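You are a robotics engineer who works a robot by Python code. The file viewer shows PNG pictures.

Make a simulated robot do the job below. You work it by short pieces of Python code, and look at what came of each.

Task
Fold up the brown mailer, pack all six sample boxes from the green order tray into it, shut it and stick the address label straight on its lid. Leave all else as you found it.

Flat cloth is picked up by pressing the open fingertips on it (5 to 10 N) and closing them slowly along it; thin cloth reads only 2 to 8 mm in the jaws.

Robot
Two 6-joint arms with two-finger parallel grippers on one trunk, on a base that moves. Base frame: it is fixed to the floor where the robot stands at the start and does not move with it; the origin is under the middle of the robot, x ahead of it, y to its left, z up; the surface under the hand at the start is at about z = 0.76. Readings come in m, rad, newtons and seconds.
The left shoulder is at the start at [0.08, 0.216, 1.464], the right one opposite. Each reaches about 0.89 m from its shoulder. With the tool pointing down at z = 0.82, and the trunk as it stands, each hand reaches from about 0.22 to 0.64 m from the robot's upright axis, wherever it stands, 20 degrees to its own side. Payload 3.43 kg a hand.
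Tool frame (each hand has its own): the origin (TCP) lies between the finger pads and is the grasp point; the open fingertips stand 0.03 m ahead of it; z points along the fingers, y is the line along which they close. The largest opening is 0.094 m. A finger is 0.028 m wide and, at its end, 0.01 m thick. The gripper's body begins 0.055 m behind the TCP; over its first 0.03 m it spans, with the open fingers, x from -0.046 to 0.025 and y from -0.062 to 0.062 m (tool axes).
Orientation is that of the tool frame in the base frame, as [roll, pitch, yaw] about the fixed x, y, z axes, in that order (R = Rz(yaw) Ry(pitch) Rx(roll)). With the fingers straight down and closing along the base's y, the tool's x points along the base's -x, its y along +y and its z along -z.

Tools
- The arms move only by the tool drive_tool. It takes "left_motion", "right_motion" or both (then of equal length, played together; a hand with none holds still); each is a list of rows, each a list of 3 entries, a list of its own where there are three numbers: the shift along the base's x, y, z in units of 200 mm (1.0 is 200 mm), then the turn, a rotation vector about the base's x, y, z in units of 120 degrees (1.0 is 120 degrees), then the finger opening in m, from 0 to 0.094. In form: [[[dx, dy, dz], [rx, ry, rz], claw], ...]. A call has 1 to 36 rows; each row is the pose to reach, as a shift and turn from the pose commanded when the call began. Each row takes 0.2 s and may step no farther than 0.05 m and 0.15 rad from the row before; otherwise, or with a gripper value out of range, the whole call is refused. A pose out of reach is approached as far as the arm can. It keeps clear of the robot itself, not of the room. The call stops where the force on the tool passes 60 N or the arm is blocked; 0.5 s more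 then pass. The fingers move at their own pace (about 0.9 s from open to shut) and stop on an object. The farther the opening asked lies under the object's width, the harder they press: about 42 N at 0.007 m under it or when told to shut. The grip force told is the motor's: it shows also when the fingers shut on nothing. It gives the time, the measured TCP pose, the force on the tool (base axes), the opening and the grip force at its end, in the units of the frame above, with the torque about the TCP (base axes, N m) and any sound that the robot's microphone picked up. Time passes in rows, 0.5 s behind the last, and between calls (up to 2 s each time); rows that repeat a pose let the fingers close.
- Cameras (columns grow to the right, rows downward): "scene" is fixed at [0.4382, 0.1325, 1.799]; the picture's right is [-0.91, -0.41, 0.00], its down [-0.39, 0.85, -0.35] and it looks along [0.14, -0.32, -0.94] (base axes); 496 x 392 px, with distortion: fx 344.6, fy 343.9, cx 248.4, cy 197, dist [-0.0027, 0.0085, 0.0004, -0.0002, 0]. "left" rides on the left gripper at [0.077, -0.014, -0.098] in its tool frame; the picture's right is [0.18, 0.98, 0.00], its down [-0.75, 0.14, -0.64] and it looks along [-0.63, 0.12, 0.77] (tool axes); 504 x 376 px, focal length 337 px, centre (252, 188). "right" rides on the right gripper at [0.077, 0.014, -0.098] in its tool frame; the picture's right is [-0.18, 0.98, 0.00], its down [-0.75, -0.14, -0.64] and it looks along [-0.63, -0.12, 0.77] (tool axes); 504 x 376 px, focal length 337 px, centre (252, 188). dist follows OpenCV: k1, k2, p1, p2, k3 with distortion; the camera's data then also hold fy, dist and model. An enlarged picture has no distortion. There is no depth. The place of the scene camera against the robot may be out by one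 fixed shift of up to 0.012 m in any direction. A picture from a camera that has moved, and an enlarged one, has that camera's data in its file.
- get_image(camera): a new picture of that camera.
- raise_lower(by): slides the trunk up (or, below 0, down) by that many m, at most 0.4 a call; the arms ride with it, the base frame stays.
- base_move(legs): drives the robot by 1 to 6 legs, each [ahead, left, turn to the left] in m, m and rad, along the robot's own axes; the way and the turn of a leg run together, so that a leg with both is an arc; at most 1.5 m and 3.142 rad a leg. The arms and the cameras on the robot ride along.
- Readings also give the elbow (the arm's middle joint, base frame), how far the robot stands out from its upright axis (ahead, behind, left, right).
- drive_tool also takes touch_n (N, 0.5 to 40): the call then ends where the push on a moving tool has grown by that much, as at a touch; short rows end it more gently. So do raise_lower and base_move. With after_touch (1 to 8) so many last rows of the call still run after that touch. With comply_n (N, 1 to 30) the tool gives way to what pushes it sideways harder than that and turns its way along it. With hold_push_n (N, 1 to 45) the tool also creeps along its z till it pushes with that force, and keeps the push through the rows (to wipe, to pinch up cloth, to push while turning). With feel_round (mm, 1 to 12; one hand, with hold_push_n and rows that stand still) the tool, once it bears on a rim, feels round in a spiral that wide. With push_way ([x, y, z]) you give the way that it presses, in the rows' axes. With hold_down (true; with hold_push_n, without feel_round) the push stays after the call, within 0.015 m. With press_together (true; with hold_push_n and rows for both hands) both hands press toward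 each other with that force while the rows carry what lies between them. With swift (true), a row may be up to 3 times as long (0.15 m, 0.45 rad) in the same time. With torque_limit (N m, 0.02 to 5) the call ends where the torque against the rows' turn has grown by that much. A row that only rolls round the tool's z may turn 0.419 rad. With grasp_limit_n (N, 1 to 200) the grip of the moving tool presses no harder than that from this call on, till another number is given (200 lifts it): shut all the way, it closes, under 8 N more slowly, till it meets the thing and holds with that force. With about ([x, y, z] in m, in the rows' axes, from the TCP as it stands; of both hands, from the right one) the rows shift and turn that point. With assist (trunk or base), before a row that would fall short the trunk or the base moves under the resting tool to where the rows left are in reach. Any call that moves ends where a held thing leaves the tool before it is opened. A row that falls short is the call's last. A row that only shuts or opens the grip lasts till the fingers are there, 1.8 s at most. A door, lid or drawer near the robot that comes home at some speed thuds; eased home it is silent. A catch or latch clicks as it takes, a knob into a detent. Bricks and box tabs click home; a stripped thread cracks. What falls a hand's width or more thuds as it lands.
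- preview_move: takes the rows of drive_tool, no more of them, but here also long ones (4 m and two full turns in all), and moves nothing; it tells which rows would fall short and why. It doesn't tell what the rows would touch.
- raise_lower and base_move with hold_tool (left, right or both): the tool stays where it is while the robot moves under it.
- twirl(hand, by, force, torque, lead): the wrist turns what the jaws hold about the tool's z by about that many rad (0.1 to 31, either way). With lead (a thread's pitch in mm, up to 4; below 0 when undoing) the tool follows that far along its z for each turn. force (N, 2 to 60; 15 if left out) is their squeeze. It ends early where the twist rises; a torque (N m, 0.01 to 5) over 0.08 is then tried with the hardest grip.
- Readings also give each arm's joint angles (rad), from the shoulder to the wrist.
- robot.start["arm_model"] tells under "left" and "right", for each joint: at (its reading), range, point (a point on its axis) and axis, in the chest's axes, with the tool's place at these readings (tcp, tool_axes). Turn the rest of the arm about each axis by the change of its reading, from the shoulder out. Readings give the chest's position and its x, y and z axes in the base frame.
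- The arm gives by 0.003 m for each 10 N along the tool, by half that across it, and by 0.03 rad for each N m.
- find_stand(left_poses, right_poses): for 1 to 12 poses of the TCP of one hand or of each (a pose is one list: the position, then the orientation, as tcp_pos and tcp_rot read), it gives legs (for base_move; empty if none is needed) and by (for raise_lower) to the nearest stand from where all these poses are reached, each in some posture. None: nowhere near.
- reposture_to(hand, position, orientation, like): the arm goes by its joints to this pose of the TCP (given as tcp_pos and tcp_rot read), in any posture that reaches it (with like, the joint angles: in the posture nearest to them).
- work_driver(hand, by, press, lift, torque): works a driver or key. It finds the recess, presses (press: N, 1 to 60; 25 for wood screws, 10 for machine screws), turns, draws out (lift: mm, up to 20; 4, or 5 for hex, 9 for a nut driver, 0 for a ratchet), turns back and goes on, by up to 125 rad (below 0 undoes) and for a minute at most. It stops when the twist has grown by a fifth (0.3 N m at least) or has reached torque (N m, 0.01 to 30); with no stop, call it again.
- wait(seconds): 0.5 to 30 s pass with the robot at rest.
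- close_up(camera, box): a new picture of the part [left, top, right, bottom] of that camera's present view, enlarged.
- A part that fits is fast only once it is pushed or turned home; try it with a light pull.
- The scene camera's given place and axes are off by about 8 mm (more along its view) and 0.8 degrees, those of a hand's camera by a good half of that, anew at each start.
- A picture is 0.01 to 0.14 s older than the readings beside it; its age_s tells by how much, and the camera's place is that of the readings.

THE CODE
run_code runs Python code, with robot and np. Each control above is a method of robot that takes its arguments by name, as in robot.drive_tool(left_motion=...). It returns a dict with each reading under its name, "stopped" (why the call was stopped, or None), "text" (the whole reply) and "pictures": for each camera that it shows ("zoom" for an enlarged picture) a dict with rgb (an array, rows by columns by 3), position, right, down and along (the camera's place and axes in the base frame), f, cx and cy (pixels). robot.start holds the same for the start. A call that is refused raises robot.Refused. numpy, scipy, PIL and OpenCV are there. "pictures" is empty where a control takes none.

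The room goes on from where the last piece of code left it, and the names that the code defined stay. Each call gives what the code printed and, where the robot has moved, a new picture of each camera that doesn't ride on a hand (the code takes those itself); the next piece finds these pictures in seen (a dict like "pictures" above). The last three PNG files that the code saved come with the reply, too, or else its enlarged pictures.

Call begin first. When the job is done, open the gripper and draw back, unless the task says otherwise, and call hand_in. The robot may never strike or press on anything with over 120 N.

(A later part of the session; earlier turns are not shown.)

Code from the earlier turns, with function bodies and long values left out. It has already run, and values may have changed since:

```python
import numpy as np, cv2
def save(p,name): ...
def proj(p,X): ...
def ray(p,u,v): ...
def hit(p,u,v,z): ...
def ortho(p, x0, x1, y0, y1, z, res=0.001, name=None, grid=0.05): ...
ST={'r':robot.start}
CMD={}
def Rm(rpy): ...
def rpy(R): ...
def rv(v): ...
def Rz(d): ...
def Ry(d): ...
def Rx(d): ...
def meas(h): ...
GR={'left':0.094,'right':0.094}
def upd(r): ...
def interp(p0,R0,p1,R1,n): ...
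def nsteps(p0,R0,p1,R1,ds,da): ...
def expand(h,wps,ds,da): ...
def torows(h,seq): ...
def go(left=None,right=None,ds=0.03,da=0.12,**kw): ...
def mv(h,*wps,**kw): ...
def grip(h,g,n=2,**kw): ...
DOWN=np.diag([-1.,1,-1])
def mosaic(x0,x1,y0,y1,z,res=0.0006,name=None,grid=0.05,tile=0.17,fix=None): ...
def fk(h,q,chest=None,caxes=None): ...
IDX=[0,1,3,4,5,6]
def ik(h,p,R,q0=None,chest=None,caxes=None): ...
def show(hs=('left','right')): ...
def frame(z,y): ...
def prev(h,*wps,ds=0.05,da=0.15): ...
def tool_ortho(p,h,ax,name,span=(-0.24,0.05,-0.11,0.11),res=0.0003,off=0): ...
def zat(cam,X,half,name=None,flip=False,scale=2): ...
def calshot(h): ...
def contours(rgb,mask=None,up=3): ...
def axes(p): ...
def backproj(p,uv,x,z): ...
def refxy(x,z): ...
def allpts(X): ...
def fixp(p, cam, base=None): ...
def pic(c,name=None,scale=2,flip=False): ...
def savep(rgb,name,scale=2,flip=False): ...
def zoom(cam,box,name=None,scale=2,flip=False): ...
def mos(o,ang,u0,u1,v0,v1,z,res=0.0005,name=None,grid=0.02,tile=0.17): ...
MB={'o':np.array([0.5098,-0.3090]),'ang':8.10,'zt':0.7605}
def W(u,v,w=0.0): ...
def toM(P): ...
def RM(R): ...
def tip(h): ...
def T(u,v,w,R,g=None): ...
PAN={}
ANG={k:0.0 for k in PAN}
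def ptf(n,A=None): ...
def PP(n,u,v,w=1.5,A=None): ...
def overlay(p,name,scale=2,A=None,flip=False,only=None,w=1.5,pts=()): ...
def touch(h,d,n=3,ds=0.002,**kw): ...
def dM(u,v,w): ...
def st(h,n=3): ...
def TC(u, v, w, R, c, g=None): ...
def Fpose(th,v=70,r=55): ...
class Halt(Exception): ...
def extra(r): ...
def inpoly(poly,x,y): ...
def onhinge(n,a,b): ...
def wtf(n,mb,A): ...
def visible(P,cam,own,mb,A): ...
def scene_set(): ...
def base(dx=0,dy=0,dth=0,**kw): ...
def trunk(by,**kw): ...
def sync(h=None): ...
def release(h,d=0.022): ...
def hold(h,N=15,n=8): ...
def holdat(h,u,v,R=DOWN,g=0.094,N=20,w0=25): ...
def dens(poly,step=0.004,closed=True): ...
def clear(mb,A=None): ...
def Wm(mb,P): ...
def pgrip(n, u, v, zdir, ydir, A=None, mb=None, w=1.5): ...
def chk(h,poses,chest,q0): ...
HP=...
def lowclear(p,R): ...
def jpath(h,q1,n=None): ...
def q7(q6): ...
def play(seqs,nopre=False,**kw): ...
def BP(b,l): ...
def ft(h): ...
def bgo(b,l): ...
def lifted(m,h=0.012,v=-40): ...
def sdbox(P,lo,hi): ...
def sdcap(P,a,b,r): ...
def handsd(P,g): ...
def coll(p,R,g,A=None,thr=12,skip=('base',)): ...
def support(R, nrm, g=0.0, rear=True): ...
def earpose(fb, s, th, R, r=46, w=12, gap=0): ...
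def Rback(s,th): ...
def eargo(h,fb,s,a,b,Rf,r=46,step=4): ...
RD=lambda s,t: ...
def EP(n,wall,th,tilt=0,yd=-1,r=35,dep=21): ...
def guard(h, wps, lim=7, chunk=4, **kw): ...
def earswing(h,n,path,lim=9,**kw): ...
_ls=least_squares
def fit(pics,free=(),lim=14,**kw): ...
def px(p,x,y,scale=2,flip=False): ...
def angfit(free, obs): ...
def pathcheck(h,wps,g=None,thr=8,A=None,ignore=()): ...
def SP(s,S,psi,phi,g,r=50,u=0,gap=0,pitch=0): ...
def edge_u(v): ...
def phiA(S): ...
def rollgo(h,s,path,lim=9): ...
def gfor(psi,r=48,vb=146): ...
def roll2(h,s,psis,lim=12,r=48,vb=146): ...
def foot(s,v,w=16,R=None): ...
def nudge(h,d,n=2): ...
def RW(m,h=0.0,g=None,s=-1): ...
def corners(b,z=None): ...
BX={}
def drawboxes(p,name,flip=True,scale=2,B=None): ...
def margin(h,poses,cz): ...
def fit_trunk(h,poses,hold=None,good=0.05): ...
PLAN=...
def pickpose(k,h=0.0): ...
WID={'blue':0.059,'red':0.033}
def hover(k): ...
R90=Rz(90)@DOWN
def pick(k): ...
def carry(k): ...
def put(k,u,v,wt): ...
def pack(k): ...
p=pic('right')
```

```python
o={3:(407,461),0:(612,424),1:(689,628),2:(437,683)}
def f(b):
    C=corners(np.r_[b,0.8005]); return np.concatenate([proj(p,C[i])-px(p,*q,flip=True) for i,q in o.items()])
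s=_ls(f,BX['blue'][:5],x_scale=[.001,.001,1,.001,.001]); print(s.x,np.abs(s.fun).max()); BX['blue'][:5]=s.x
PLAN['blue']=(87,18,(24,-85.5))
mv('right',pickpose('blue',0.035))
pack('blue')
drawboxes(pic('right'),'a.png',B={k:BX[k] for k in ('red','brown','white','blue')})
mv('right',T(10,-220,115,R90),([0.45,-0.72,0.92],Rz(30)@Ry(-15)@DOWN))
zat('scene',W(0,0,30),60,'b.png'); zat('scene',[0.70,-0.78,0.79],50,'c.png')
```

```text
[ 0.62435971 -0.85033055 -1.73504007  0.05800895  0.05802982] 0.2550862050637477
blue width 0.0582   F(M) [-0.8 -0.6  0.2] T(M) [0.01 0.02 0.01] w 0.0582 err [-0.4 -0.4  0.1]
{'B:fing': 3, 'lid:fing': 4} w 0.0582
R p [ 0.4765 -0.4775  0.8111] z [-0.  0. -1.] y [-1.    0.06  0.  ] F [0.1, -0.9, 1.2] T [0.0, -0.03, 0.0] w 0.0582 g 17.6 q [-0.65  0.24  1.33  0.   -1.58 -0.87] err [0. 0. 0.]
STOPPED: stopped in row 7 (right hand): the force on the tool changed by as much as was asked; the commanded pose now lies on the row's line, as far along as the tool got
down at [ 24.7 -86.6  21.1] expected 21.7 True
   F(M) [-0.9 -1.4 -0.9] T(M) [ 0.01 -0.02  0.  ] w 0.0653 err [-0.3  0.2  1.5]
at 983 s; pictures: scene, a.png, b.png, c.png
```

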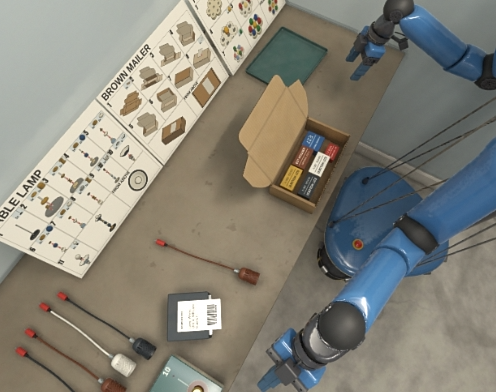

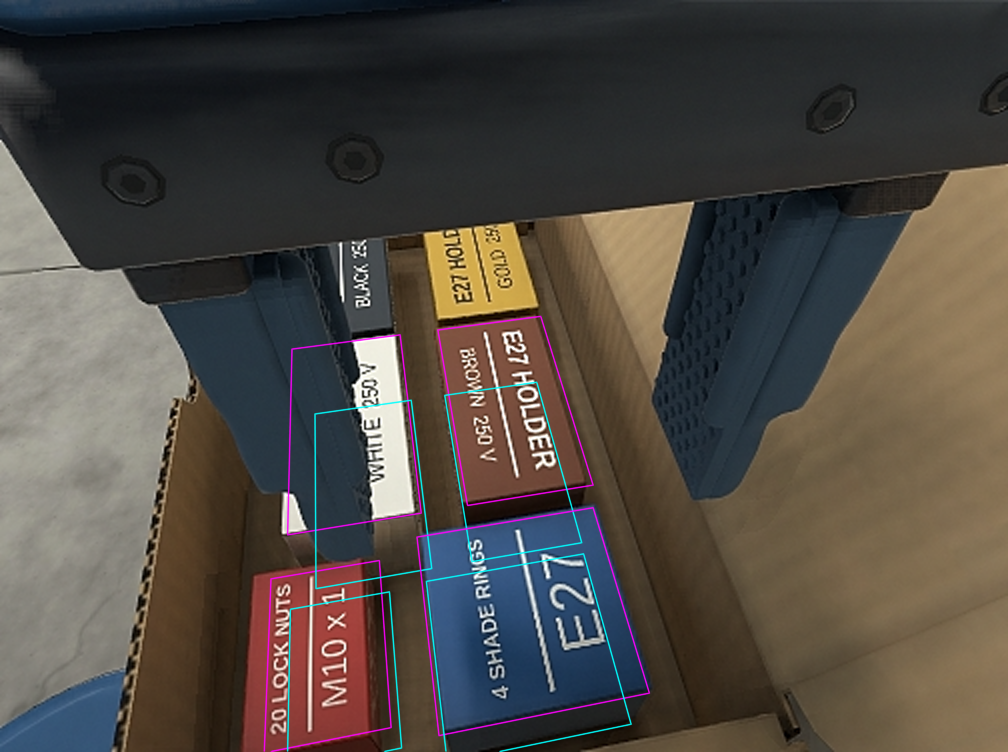

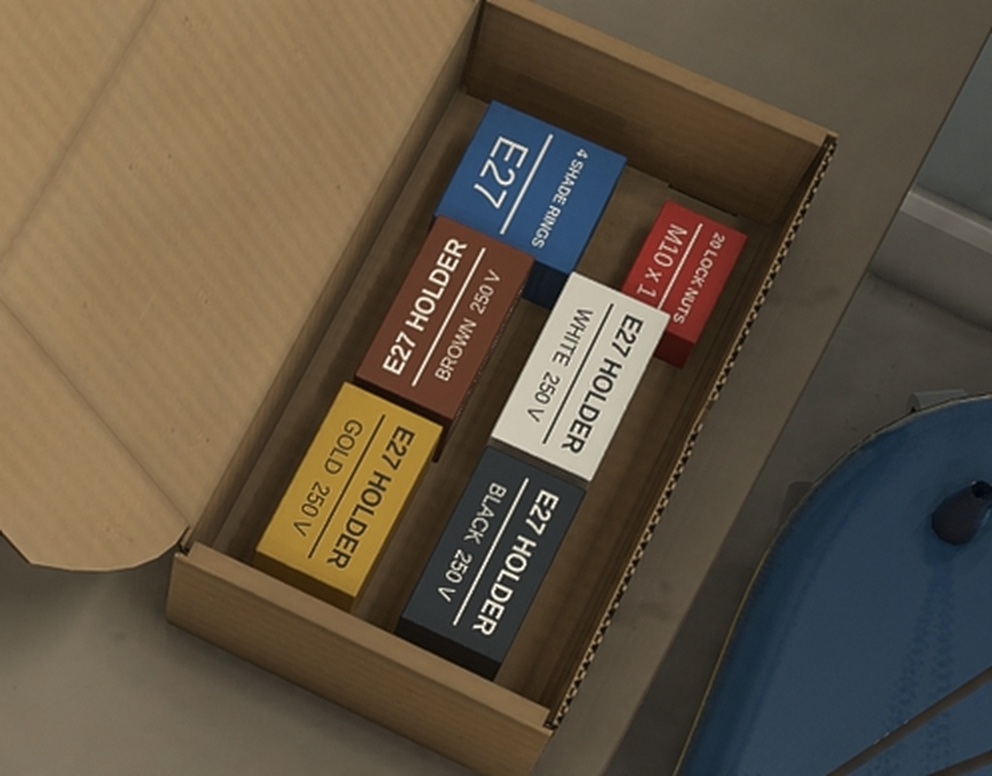

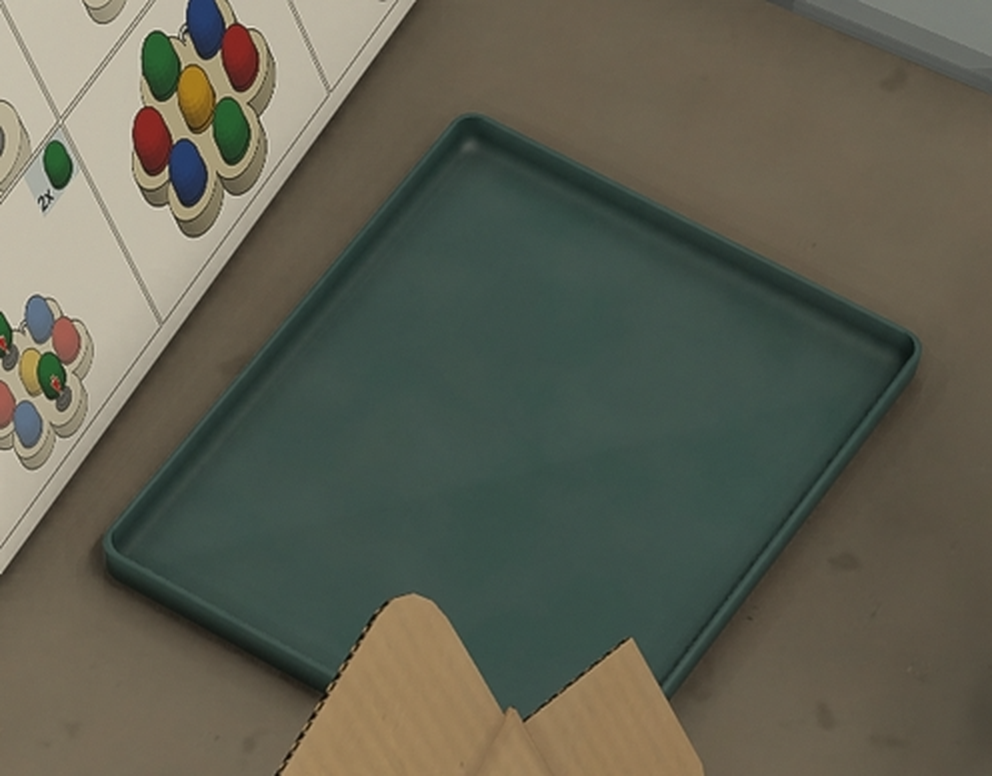

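```python
ps=scene_set(); fit(ps,['B','lid','DL','DR','tuck']); MB['o']=np.array([0.4565,-0.3897]); overlay(ps[2],'a.png')
def TK(l,t,yaw=20,yd=-1):
    A=dict(ANG,lid=l,tuck=t); a=np.radians(yaw)
    return pgrip('tuck',313,-105,[-np.sin(a),np.cos(a),0],[0,0,yd],A=A),A
PATH=[(-35,0),(-10,0),(10,40),(28,93),(5,61)]
for yd in (1,-1):
    for l,t in PATH:
        P,A=TK(l,t,yd=yd); print(yd,l,t,np.round(P[0],3),'x',np.round(P[1][:,0],2),{k:v for k,v in coll(*P,0.02,A,thr=15).items() if not k.startswith('tuck')})
    for ch in ([0.0,-0.50,1.30],[-0.03,-0.47,1.33]):
        print(ch); chk('right',[TK(l,t,yd=yd)[0] for l,t in PATH],ch,q7([0,0.8,0.9,1.3,-1.7,0 if yd<0 else 0]))
```

```text
fit o [ 0.4579 -0.3902] ang -3.25 {'B': 88.8, 'lid': -35.6, 'DL': -0.3, 'DR': 0.3, 'tuck': 0.9}
1 -35 0 [ 0.631 -0.533  0.976] x [-0.57 -0.31 -0.76] {}
1 -10 0 [ 0.559 -0.529  1.007] x [-0.2  -0.33 -0.92] {}
1 10 40 [ 0.474 -0.524  0.996] x [ 0.69 -0.38 -0.62] {}
1 28 93 [ 0.427 -0.521  0.94 ] x [ 0.79 -0.39  0.47] {'lid:tip': 12}
1 5 61 [ 0.481 -0.525  0.989] x [ 0.83 -0.39 -0.4 ] {}
[0.0, -0.5, 1.3]
[[ 0.02  0.7   0.93  1.3  -1.76 -0.89  0.  ]
 [ 0.01  0.41  1.58  1.27 -1.73 -0.98  0.  ]
 [-0.01 -0.02  2.04  1.22 -1.38 -1.93  0.  ]
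 [-0.08 -0.24  2.11  1.29 -1.1  -3.   83.62]
 [-0.01 -0.05  2.    1.28 -1.28 -2.28  0.  ]]
[-0.03, -0.47, 1.33]
[[ 0.07  0.94  0.37  1.24 -1.71 -1.22  0.  ]
 [ 0.07  0.47  1.37  1.26 -1.74 -1.13  0.  ]
 [ 0.08  0.04  1.88  1.27 -1.42 -2.06  0.  ]
 [ 0.02 -0.17  1.99  1.31 -1.19 -3.   98.2 ]
 [ 0.08  0.02  1.83  1.34 -1.33 -2.4   0.  ]]
-1 -35 0 [ 0.631 -0.533  0.976] x [0.57 0.31 0.76] {}
-1 -10 0 [ 0.559 -0.529  1.007] x [0.2  0.33 0.92] {}
-1 10 40 [ 0.474 -0.524  0.996] x [-0.69  0.38  0.62] {}
-1 28 93 [ 0.427 -0.521  0.94 ] x [-0.79  0.39 -0.47] {'lid:tip': 12}
-1 5 61 [ 0.481 -0.525  0.989] x [-0.83  0.39  0.4 ] {}
[0.0, -0.5, 1.3]
[[ 0.02  0.7   0.93  1.3  -1.76  2.25  0.  ]
 [ 0.01  0.41  1.58  1.27 -1.73  2.16  0.  ]
 [-0.01 -0.02  2.04  1.22 -1.38  1.21  0.  ]
 [-0.02 -0.22  1.8   1.75 -1.19 -0.55  0.  ]
 [-0.01 -0.05  2.    1.28 -1.28  0.86  0.  ]]
[-0.03, -0.47, 1.33]
[[ 0.07  0.94  0.38  1.24 -1.71  1.93  0.  ]
 [ 0.07  0.47  1.38  1.26 -1.74  2.02  0.  ]
 [ 0.08  0.04  1.88  1.27 -1.42  1.09  0.  ]
 [ 0.08 -0.12  1.61  1.77 -1.31 -0.62  0.  ]
 [ 0.08  0.02  1.83  1.34 -1.33  0.74  0.  ]]
at 983 s; pictures: a.png
```

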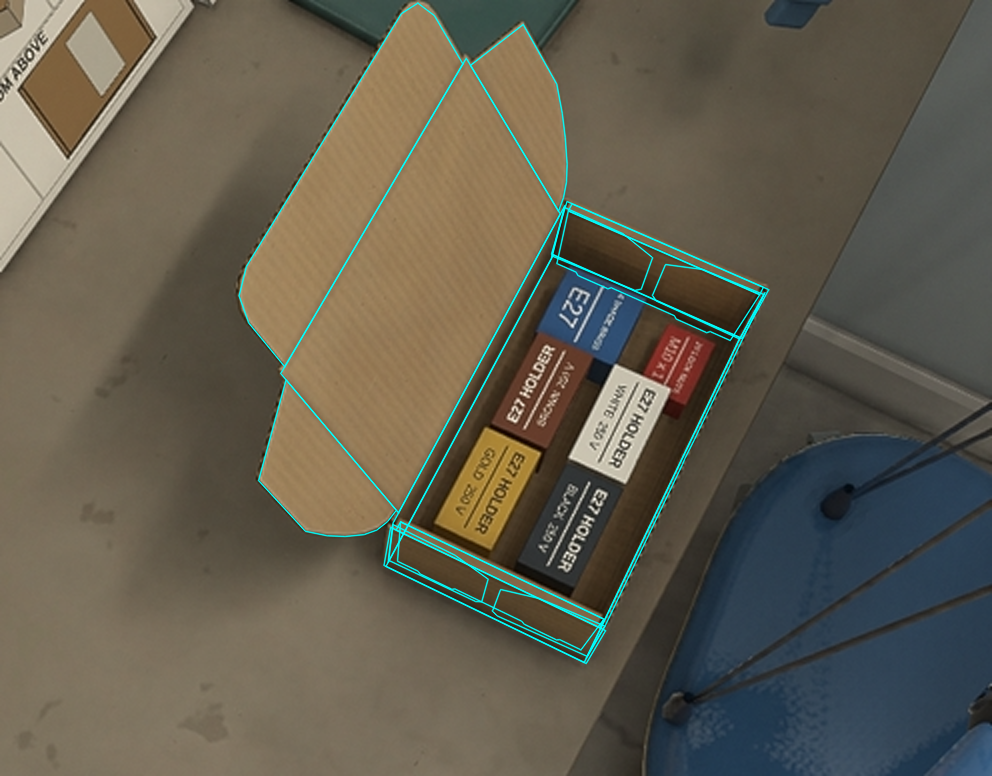

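```python
import time
print(MB,ANG)
p=pic('scene','a.png',flip=True)
```

```text
{'o': array([ 0.4565, -0.3897]), 'ang': np.float64(-3.25367267277522), 'zt': 0.76} {'base': 0.0, 'F': 90, 'B': np.float64(88.77839007198172), 'lid': np.float64(-35.64044260011095), 'tuck': np.float64(0.9052423912050532), 'eFL': np.float64(88.2900335487616), 'eBL': np.float64(90.08396554359194), 'SL': 90, 'TL': 90, 'IL': 90, 'DL': np.float64(-0.2754689314742822), 'eFR': np.float64(89.2028532643481), 'eBR': np.float64(89.24080674279878), 'SR': 90, 'TR': 90, 'IR': 90, 'DR': np.float64(0.34001172246288125)}
at 983 s; pictures: a.png
```

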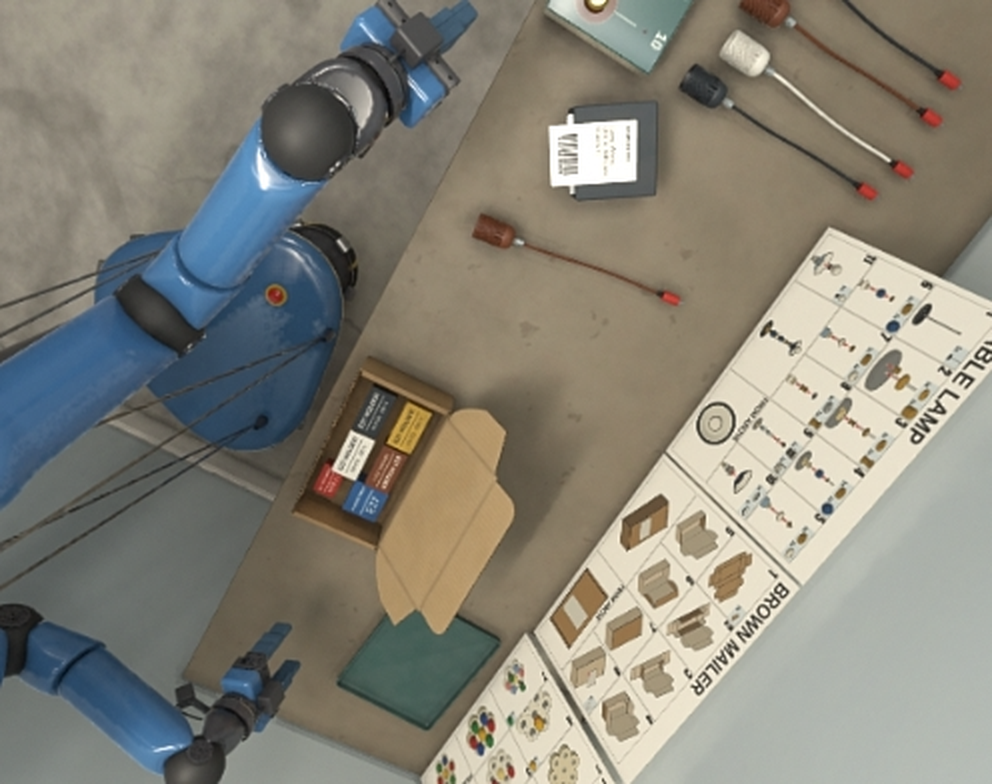

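```python
print({k:v[:3] for k,v in PAN.items()})
print(ST['r']['text'])
z=robot.close_up(camera='scene',box=[100,0,240,160])
from PIL import Image
im=Image.fromarray(z['pictures']['zoom']['rgb']); print(im.size); im.rotate(-55,expand=True,resample=Image.BICUBIC).resize((1200,1200)).save('a.png')
```

```text
{'base': (None, None, None), 'F': ('base', (-74, 0), (0, 1)), 'B': ('base', (74, 0), (0, -1)), 'lid': ('B', (142, 0), (0, -1)), 'tuck': ('lid', (286, 0), (0, -1)), 'eFL': ('F', (0, 135.5), (1, 0)), 'eBL': ('B', (0, 135.5), (1, 0)), 'SL': ('base', (0, 139), (1, 0)), 'TL': ('SL', (0, 207), (1, 0)), 'IL': ('TL', (0, 213.5), (1, 0)), 'DL': ('lid', (0, 127.5), (1, 0)), 'eFR': ('F', (0, -135.5), (-1, 0)), 'eBR': ('B', (0, -135.5), (-1, 0)), 'SR': ('base', (0, -139), (-1, 0)), 'TR': ('SR', (0, -207), (-1, 0)), 'IR': ('TR', (0, -213.5), (-1, 0)), 'DR': ('lid', (0, -127.5), (-1, 0))}
time: 983.3
left_tcp_pos: [0.3547, 0.2043, 1.0456]
left_tcp_rot: [-3.14, 0.795, -1.992]
left_force: [-0.6, -0.3, 0.4]
left_ft_torque: [-0.01, 0.01, 0.04]
left_gripper_width: 0.0
left_grasp_force: 32.8
left_joint angles: [1.152, 0.257, 0.0, 1.861, 0.002, -1.319, 0.0]
left_elbow: [0.1743, -0.1929, 1.0552]
right_tcp_pos: [0.4487, -0.7203, 0.9214]
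right_tcp_rot: [3.14, 0.262, -2.621]
right_force: [0.0, 0.3, 0.9]
right_ft_torque: [-0.01, -0.02, 0.02]
right_gripper_width: 0.0653
right_grasp_force: 0.1
right_joint angles: [0.016, -0.18, 0.0, 2.145, 0.136, -1.737, -0.499]
right_elbow: [0.0941, -0.7422, 1.0325]
right joints allow a turn about the tool's z of: [3.491, -2.443]
trunk travel left (down, up): [-0.726, 0.114]
robot x, y, heading: [0.0494, -0.5308, 0.001]
stands out: [0.444, 0.356, 0.764, 0.363]
chest position: [0.0441, -0.5275, 1.3946]
chest axes: [[1.0, -0.0013, 0.0001], [0.0013, 1.0, 0.0], [-0.0001, 0.0, 1.0]]
stops so far: 1, the hardest at 70 N
(496, 388)
at 983 s; pictures: a.png
```

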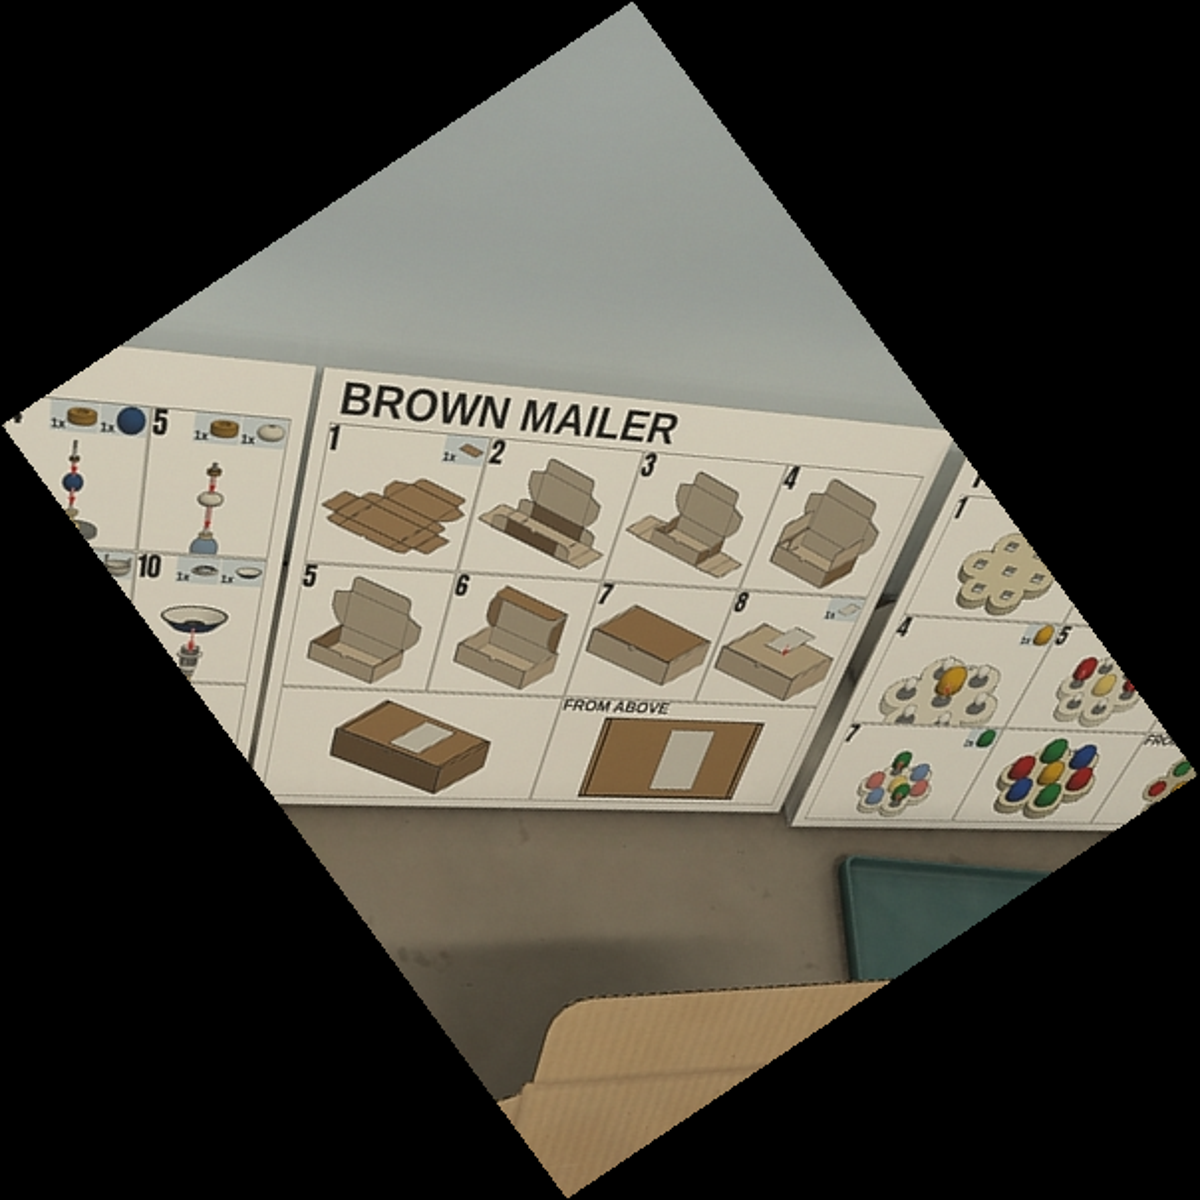

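```python
def DF(h,l,d,a=45,cam=1,back=0.0,s=245,dd=171,t=61):
    sg=1 if h=='left' else -1; n='DL' if sg>0 else 'DR'
    A=dict(ANG,lid=l,tuck=t,DL=d,DR=d); a=np.radians(a)
    p,R=pgrip(n,s,sg*dd,[-np.cos(a),-sg*np.sin(a),0],[0,0,cam*sg],A=A)
    return (p-back*R[:,2],R),A
for h in ['left','right']:
    for cam in (1,-1):
        (p,R),A=DF(h,52,92,cam=cam); print(h,cam,np.round(p,3),'x',np.round(R[:,0],2),'z',np.round(R[:,2],2),coll(p,R,0.012,A,thr=25),round(lowclear(p,R),3))
BP=[(0,0),(0,15),(0,30),(0,45),(0,60),(0,75),(0,92),(10,92),(20,92),(30,92),(40,92),(46,92),(52,92)]
def trackq(h,poses,chest,q0):
    q=q0; out=[]
    for p,R in poses:
        q,e=ik(h,p,R,q,np.array(chest),np.eye(3)); out.append(np.r_[q[IDX],e*1000])
    return np.array(out)
def seeds(h,P,chest):
    sol=[]
    sg=1 if h=='left' else -1
    for q5 in (-2,-1,0,1,2):
      for q6 in (-1.2,1.2):
        for q7_ in (-2,0,2):
            q0=np.zeros(7); q0[IDX]=[0,0.4,1.4,q5,q6,q7_]
            q,e=ik(h,P[0],P[1],q0,np.array(chest),np.eye(3))
            if e<5e-4 and not any(np.abs(q-s).max()<0.05 for s in sol): sol.append(q)
    return sol
t0=time.time()
for cam in (1,-1):
  poses=[DF('right',l,d,cam=cam)[0] for l,d in BP]
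  for cx in (-0.2,-0.1,0.0):
    for cz in (1.15,1.25,1.35):
        ch=[cx,-0.37,cz]
        for q in seeds('right',poses[0],ch):
            o=trackq('right',poses,ch,q)
            if o[:,6].max()<1: print(cam,ch,'min',np.round(o.min(0)[:6],2),'max',np.round(o.max(0)[:6],2),'step',np.round(np.abs(np.diff(o[:,:6],axis=0)).max(),2),'minq6',np.round(np.abs(o[:,4]).min(),2))
print(time.time()-t0)
```

```text
left 1 [ 0.402 -0.261  0.858] x [-0.1   0.03  0.99] z [ 0.99 -0.03  0.1 ] {'F:tip': 20, 'F:fing': 11, 'eFL:tip': 16, 'eFL:fing': 13, 'SL:tip': 13, 'SL:fing': 11, 'TL:tip': 13, 'TL:fing': 11, 'IL:tip': 13, 'IL:fing': 11, 'DL:tip': 4, 'DL:fing': 5} 0.047
left -1 [ 0.402 -0.261  0.858] x [ 0.1  -0.03 -0.99] z [ 0.99 -0.03  0.1 ] {'F:tip': 20, 'F:fing': 11, 'eFL:tip': 16, 'eFL:fing': 13, 'SL:tip': 13, 'SL:fing': 11, 'TL:tip': 13, 'TL:fing': 11, 'IL:tip': 13, 'IL:fing': 11, 'DL:tip': 4, 'DL:fing': 5} 0.068
right 1 [ 0.388 -0.511  0.858] x [-0.1  -0.02  0.99] z [ 0.99 -0.08  0.1 ] {'F:tip': 20, 'F:fing': 11, 'eFR:tip': 16, 'eFR:fing': 13, 'SR:tip': 13, 'SR:fing': 11, 'TR:tip': 13, 'TR:fing': 11, 'IR:tip': 13, 'IR:fing': 11, 'DR:tip': 4, 'DR:fing': 5} 0.046
right -1 [ 0.388 -0.511  0.858] x [ 0.1   0.02 -0.99] z [ 0.99 -0.08  0.1 ] {'F:tip': 20, 'F:fing': 11, 'eFR:tip': 16, 'eFR:fing': 13, 'SR:tip': 13, 'SR:fing': 11, 'TR:tip': 13, 'TR:fing': 11, 'IR:tip': 13, 'IR:fing': 11, 'DR:tip': 4, 'DR:fing': 5} 0.065
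-1 [-0.2, -0.37, 1.15] min [-0.29 -0.09  0.78 -1.16 -1.94 -1.42] max [ 0.23  1.13  2.15  0.84 -0.41  1.12] step 0.42 minq6 0.41
-1 [-0.2, -0.37, 1.25] min [-0.29 -0.1   0.59 -1.93 -1.76 -1.61] max [ 0.23  1.07  1.97  0.8  -0.38  1.94] step 0.56 minq6 0.38
-1 [-0.1, -0.37, 1.35] min [-0.42 -0.31  1.15 -2.29 -1.86 -1.57] max [ 0.27  0.61  2.04  0.8  -0.48  2.39] step 0.7 minq6 0.48
27.54380702972412
at 983 s; pictures: none, as the robot has not moved
```

```python
ch=[-0.005,-0.497,1.30]
def bk(P,d): return (P[0]-d*P[1][:,2],P[1])
PATH=[(-35.6,1),(-23,0),(-10,0),(0,20),(10,40),(19,66),(28,93),(16,77),(5,61)]
poses=[bk(TK(*PATH[0])[0],0.05)]+[TK(l,t)[0] for l,t in PATH]+[bk(TK(*PATH[-1])[0],0.05)]
q0=np.zeros(7); q0[IDX]=[0.02,0.7,0.93,1.3,-1.76,2.25]
o=trackq('right',poses,ch,q0); print(np.round(o,2))
for P in poses: print(np.round(P[0],3),np.round(P[1][:,2],2),np.round(P[1][:,0],2))
qA=o[0,:6]
qc=np.array(ST['r']['right_joint angles']); q1=np.zeros(7); q1[IDX]=qA
for k in np.linspace(0,1,9):
    p,R,pts=fk('right',qc+(q1-qc)*k,np.array(ch),np.eye(3)); print(np.round(p,3),coll(p,R,0.04,thr=40),round(lowclear(p,R),3),np.round((p+HP@R.T)[:,1].min(),2))
RH=Rx(0)@Ry(-25)@DOWN
P=T(-45,135,71,RH,0.0)
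for l,t in PATH: print(l,t,{k:v for k,v in coll(P[0],P[1],0.0,dict(ANG,lid=l,tuck=t),thr=40).items() if k[:2] in('li','tu','DL')})
print([np.round(s[IDX],2) for s in seeds('left',P,ch)])
```

```text
[[ 0.11  0.77  0.85  1.29 -1.83  2.2   0.  ]
 [ 0.03  0.73  0.89  1.29 -1.76  2.22  0.  ]
 [ 0.02  0.56  1.26  1.29 -1.76  2.23  0.  ]
 [ 0.02  0.42  1.56  1.27 -1.73  2.16  0.  ]
 [ 0.01  0.21  1.87  1.21 -1.59  1.75  0.  ]
 [ 0.   -0.01  2.03  1.22 -1.39  1.21  0.  ]
 [-0.01 -0.18  2.    1.43 -1.18  0.38  0.  ]
 [-0.01 -0.2   1.79  1.75 -1.2  -0.55  0.  ]
 [-0.01 -0.17  1.94  1.49 -1.17  0.19  0.  ]
 [ 0.   -0.04  1.98  1.29 -1.29  0.86  0.  ]
 [ 0.15 -0.07  2.04  1.35 -1.42  0.85  0.  ]]
[ 0.64  -0.581  0.989] [-0.15  0.95 -0.28] [0.57 0.31 0.76]
[ 0.632 -0.533  0.975] [-0.15  0.95 -0.28] [0.57 0.31 0.76]
[ 0.599 -0.531  0.995] [-0.09  0.95 -0.31] [0.4  0.32 0.86]
[ 0.559 -0.529  1.007] [-0.01  0.94 -0.34] [0.2  0.33 0.92]
[ 0.515 -0.526  1.009] [ 0.16  0.93 -0.32] [-0.28  0.36  0.89]
[ 0.474 -0.524  0.996] [ 0.31  0.92 -0.23] [-0.69  0.38  0.62]
[ 0.443 -0.522  0.971] [ 0.39  0.92 -0.04] [-0.91  0.39  0.1 ]
[ 0.427 -0.521  0.94 ] [0.35 0.92 0.17] [-0.79  0.39 -0.47]
[ 0.45  -0.523  0.968] [0.39 0.92 0.01] [-0.92  0.39 -0.03]
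[ 0.481 -0.525  0.989] [ 0.36  0.92 -0.15] [-0.83  0.39  0.4 ]
[ 0.463 -0.571  0.996] [ 0.36  0.92 -0.15] [-0.83  0.39  0.4 ]
[ 0.4   -0.69   0.827] {} 0.034 -0.78
[ 0.434 -0.666  0.816] {} 0.019 -0.76
[ 0.468 -0.644  0.815] {} 0.017 -0.77
[ 0.501 -0.625  0.824] {} 0.024 -0.77
[ 0.532 -0.609  0.841] {'B:tip': 40, 'SR:tip': 37, 'TR:tip': 39, 'DR:tip': 11, 'DR:fing': 8, 'DR:body': 32} 0.041 -0.77
[ 0.561 -0.596  0.867] {'lid:tip': 37, 'DR:tip': 9, 'DR:fing': 5, 'DR:body': 23} 0.071 -0.77
[ 0.589 -0.587  0.901] {'lid:tip': 32, 'DR:tip': -6, 'DR:fing': 1} 0.112 -0.78
[ 0.616 -0.581  0.942] {'lid:tip': 25, 'tuck:tip': 30, 'DR:tip': 2, 'DR:fing': 8} 0.151 -0.79
[ 0.64  -0.581  0.989] {'tuck:tip': 34} 0.192 -0.79
-35.6 1 {}
-23 0 {}
-10 0 {}
0 20 {}
10 40 {}
19 66 {'tuck:body': 29}
28 93 {'tuck:fing': 32, 'tuck:body': 1}
16 77 {'tuck:body': 33}
5 61 {}
[array([ 0.14, -0.25,  2.27,  0.08, -1.59, -0.18])]
at 983 s; pictures: none, as the robot has not moved
```

```python
for RH in [Rx(-20)@Ry(-30)@DOWN,Rx(-25)@Ry(-35)@DOWN,Ry(-40)@DOWN]:
    P=T(-45,135,75,RH,0.0)
    print(np.round(P[1][:,2],2),[np.round(s[IDX],2) for s in seeds('left',P,ch)])
    for l,t in PATH[5:8]: print(l,t,{k:v for k,v in coll(P[0],P[1],0.0,dict(ANG,lid=l,tuck=t),thr=40).items() if k[:2] in('li','tu','DL')})
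def jchk(h,qs,chest,g=0.04,n=6,A=None):
    for a,b in zip(qs[:-1],qs[1:]):
        for k in np.linspace(0,1,n+1)[1:]:
            q=np.zeros(7); q[IDX]=np.array(a)+(np.array(b)-np.array(a))*k
            p,R,pts=fk(h,q,np.array(chest),np.eye(3)); Q=p+HP@R.T
            print(np.round(p,3),coll(p,R,g,A,thr=40),round(lowclear(p,R),3),np.round([Q[:,1].min(),Q[:,1].max()],2))
jchk('right',[[0.016,-0.1,2.3,0.136,-1.6,-0.499],[0.35,0.4,1.65,1.1,-1.8,1.6],qA],ch)
```

```text
[ 0.48 -0.32 -0.81] [array([ 0.43, -0.25,  2.21,  0.52, -1.6 , -0.28]), array([ 0.43, -0.25,  2.21, -2.62,  1.6 ,  2.86])]
19 66 {}
28 93 {'tuck:body': 24}
16 77 {}
[ 0.55 -0.38 -0.74] [array([ 0.5 , -0.29,  2.19,  0.64, -1.52, -0.33]), array([ 0.5 , -0.29,  2.19, -2.5 ,  1.52,  2.82])]
19 66 {}
28 93 {'tuck:body': 34}
16 77 {}
[ 0.64 -0.04 -0.77] [array([ 0.19, -0.43,  2.3 ,  0.17, -1.2 , -0.25])]
19 66 {}
28 93 {'tuck:body': 24}
16 77 {}
[ 0.492 -0.683  0.919] {} 0.123 [-0.78 -0.64]
[ 0.514 -0.678  0.92 ] {} 0.12 [-0.8  -0.64]
[ 0.534 -0.678  0.928] {} 0.129 [-0.81 -0.64]
[ 0.552 -0.682  0.944] {} 0.143 [-0.84 -0.64]
[ 0.568 -0.693  0.965] {} 0.166 [-0.87 -0.66]
[ 0.582 -0.708  0.993] {} 0.199 [-0.9  -0.67]
[ 0.597 -0.69   0.988] {} 0.197 [-0.89 -0.65]
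[ 0.61  -0.67   0.985] {} 0.198 [-0.87 -0.63]
[ 0.621 -0.649  0.983] {} 0.195 [-0.85 -0.61]
[ 0.63  -0.627  0.983] {} 0.193 [-0.83 -0.59]
[ 0.636 -0.604  0.985] {} 0.193 [-0.81 -0.57]
[ 0.64  -0.581  0.989] {'tuck:tip': 34} 0.192 [-0.79 -0.55]
at 983 s; pictures: none, as the robot has not moved
```

```python
sync()
GR['right']=0.045
mv('right',*jpath('right',[0.016,-0.1,2.3,0.136,-1.6,-0.499]),grasp_limit_n=200)
mv('right',*jpath('right',[0.35,0.4,1.65,1.1,-1.8,1.6]))
show()
base(-0.05,0.03)
trunk(1.30-ST['r']['chest position'][2])
show()
RH=Rx(-20)@Ry(-30)@DOWN
PH=T(-45,135,120,RH,0.0)
qL,e=ik('left',PH[0],PH[1],q7([0.43,-0.25,2.21,0.52,-1.6,-0.28]) if 0 else np.array([0.43,-0.25,0,2.21,0.52,-1.6,-0.28])); print(qL,e)
jchk('left',[np.array(ST['r']['left_joint angles'])[IDX],[0.9,0.1,2.2,0.3,-1.5,-0.1],qL[IDX]],ST['r']['chest position'],g=0)
```

```text
L p [0.355  0.2043 1.0455] z [ 0.29  0.65 -0.7 ] y [-0.91  0.41 -0.  ] F [1.1, 0.7, 0.0] T [-0.01, -0.01, 0.0] w 0.0 g 32.8 q [ 1.15  0.26  1.86  0.   -1.32  0.  ] err [ 0.3  0.  -0.1]
R p [ 0.6326 -0.7393  1.0874] z [ 0.3   0.81 -0.5 ] y [ 0.93 -0.14  0.33] F [0.7, -0.6, -0.3] T [0.0, 0.0, 0.01] w 0.0449 g 0.1 q [ 0.35  0.4   1.64  1.1  -1.8   1.6 ] err [ 1.3 -0.1  0.2]
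base [-0.0075, -0.4967, -0.007] None []
trunk [-0.0042, -0.4968, 1.3] None []
L p [0.3058 0.2352 0.9505] z [ 0.29  0.65 -0.7 ] y [-0.91  0.41 -0.  ] F [0.4, 0.0, -0.2] T [-0.02, -0.02, 0.02] w 0.0 g 32.9 q [ 1.15  0.26  1.86  0.   -1.32  0.  ] err [0. 0. 0.]
R p [ 0.5831 -0.7083  0.9951] z [ 0.3   0.81 -0.5 ] y [ 0.93 -0.13  0.33] F [0.0, 0.8, -0.4] T [-0.04, 0.03, 0.0] w 0.0449 g 0.0 q [ 0.35  0.41  1.64  1.1  -1.8   1.6 ] err [0. 0. 0.]
[ 0.42994744 -0.20552187  0.          2.32235196  0.52562598 -1.73456815 -0.20098609] 3.218008273100852e-08
[0.33  0.209 0.956] {} 9 [0.05 0.25]
[0.353 0.18  0.962] {} 9 [0.03 0.22]
[0.373 0.151 0.969] {} 0.18 [0.   0.19]
[0.391 0.12  0.976] {} 0.188 [-0.02  0.16]
[0.406 0.087 0.983] {} 0.19 [-0.04  0.12]
[0.418 0.054 0.991] {} 0.198 [-0.07  0.09]
[0.432 0.003 0.972] {} 0.177 [-0.1   0.05]
[ 0.44  -0.048  0.955] {} 0.159 [-0.13  0.01]
[ 0.44  -0.1    0.939] {} 0.142 [-0.16 -0.04]
[ 0.434 -0.149  0.926] {} 0.128 [-0.2  -0.08]
[ 0.422 -0.197  0.914] {} 0.116 [-0.24 -0.11]
[ 0.404 -0.242  0.904] {'SL:tip': 39, 'TL:tip': 39} 0.105 [-0.28 -0.13]
at 994 s; pictures: scene
```

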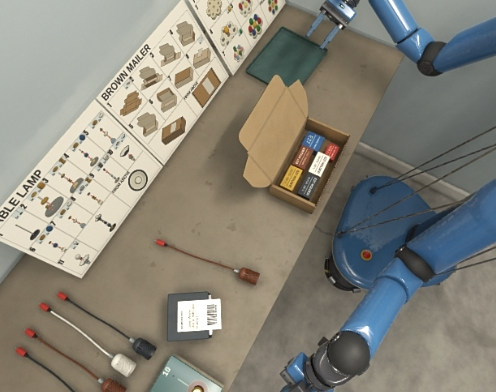

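```python
PH=TC(-45,136,100,RH,(14,10,0),0.0)
qL,e=ik('left',PH[0],PH[1],qL)
mv('left',*jpath('left',[0.9,0.1,2.2,0.3,-1.5,-0.1]))
mv('left',*jpath('left',qL))
P0=bk(TK(ANG['lid'],ANG['tuck'])[0],0.055)
qR,e=ik('right',P0[0],P0[1],q1); print(qR,e)
mv('right',*jpath('right',qR))
show()
pl=pic('left'); pr=pic('right'); ss=scene_set()
fit([pl,pr]+ss,['lid','tuck','DL','DR'])
overlay(pl,'a.png'); overlay(pr,'b.png'); overlay(pic('scene'),'c.png',flip=True)
```

```text
[ 0.11101658  0.77514458  0.          0.84736375  1.29397055 -1.84084352  2.20453018] 3.695426550483925e-14
L p [ 0.4161 -0.2502  0.8944] z [ 0.48 -0.32 -0.81] y [ 0.05  0.94 -0.34] F [-0.9, -1.1, -0.6] T [0.03, 0.01, 0.01] w 0.0 g 32.8 q [ 0.39 -0.2   2.28  0.5  -1.69 -0.18] err [-0.2 -0.4  0. ]
R p [ 0.6399 -0.5842  0.9874] z [-0.15  0.95 -0.28] y [ 0.81 -0.05 -0.59] F [-0.6, 0.3, -0.3] T [0.02, 0.03, 0.0] w 0.0449 g 0.0 q [ 0.11  0.78  0.84  1.29 -1.84  2.2 ] err [-0.3  0.6 -1.3]
fit o [ 0.4578 -0.3902] ang -3.23 {'lid': -35.6, 'tuck': 0.5, 'DL': -0.6, 'DR': 0.3}
at 1005 s; pictures: scene, a.png, b.png, c.png
```

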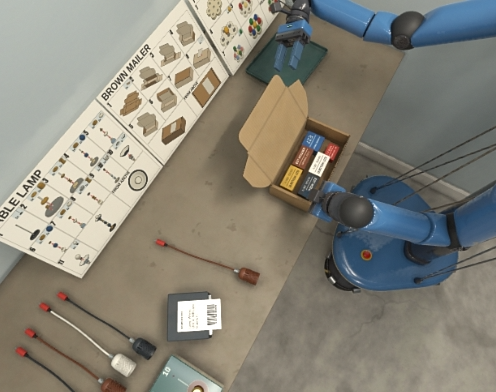

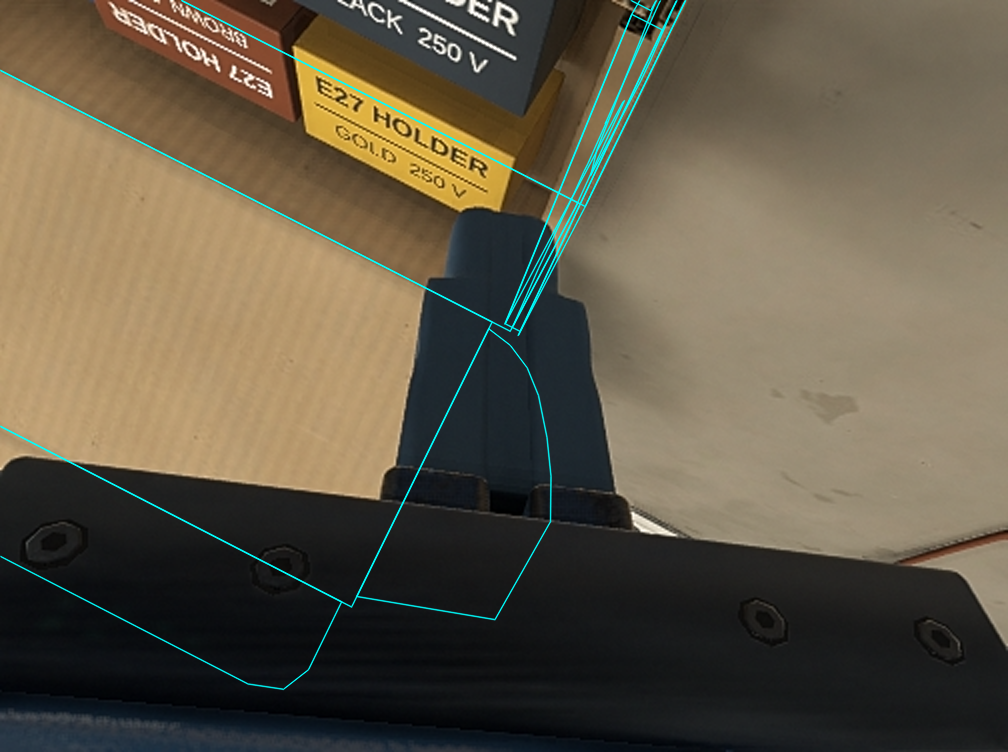

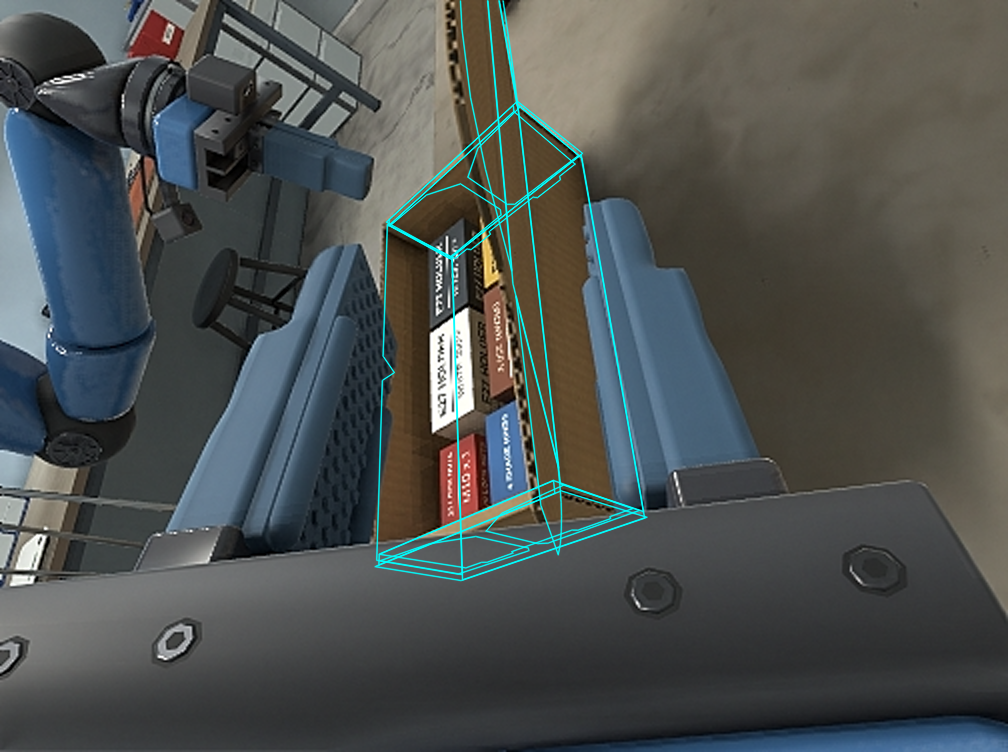

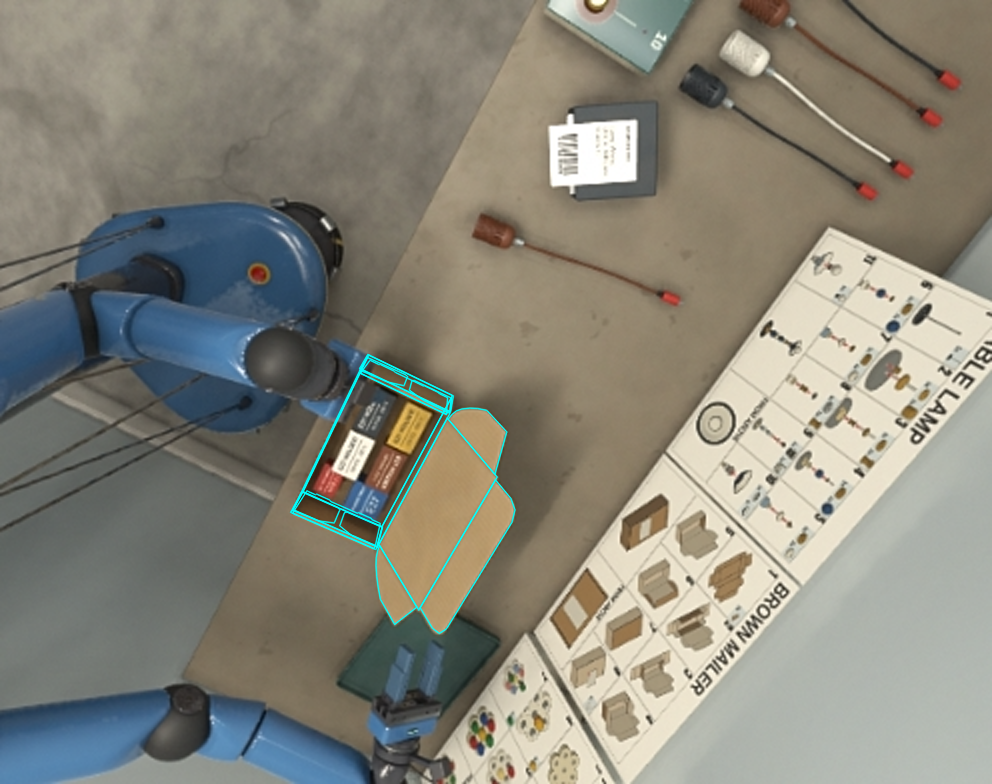

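```python
MB['o']=np.array([0.4567,-0.390])
mv('left',TC(-45,135,80,RH,(14,10,0),0.0),ds=0.01)
r=touch('left',[0,0,-0.016],n=2.5)
print(r['stopped'])
r=play({'left':[(CMD['left'][0],CMD['left'][1],0.0)]*8},hold_push_n=10,hold_down=True,push_way=[0,0,-1]); print(np.round(toM(tip('left')),1),r['left_force'],extra(r))
P=TK(ANG['lid'],ANG['tuck'])[0]
mv('right',(P[0],P[1],0.03),ds=0.012)
show()
pr=pic('right'); overlay(pr,'b.png',only=['tuck']); pl=pic('left','a.png')
```

```text
L p [ 0.4165 -0.2483  0.8639] z [ 0.48 -0.32 -0.81] y [ 0.05  0.94 -0.34] F [0.7, 0.3, 1.7] T [0.0, -0.04, -0.05] w 0.0 g 32.5 q [ 0.39 -0.22  2.2   0.5  -1.6  -0.23] err [0. 0. 0.]
STOPPED: stopped in row 7 (left hand): the force on the tool changed by as much as was asked; the commanded pose now lies on the row's line, as far along as the tool got
   tip M [-33.1 130.4  79.5]
stopped in row 7 (left hand): the force on the tool changed by as much as was asked; the commanded pose now lies on the row's line, as far along as the tool got
[-33.4 129.6  78.9] [1.3, -2.4, 8.9] []
L p [ 0.416  -0.2489  0.8632] z [ 0.49 -0.32 -0.81] y [ 0.05  0.94 -0.34] F [0.8, -2.6, 9.1] T [-0.12, -0.08, -0.01] w 0.0 g 32.9 q [ 0.39 -0.23  2.2   0.51 -1.59 -0.24] err [0.  0.1 0. ]
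R p [ 0.6313 -0.5335  0.9729] z [-0.15  0.95 -0.27] y [ 0.81 -0.04 -0.59] F [0.9, 0.9, 0.1] T [0.01, 0.03, 0.01] w 0.03 g 0.0 q [ 0.03  0.74  0.87  1.29 -1.75  2.21] err [-1.  -0.1 -1.2]
at 1011 s; pictures: scene, b.png, a.png
```

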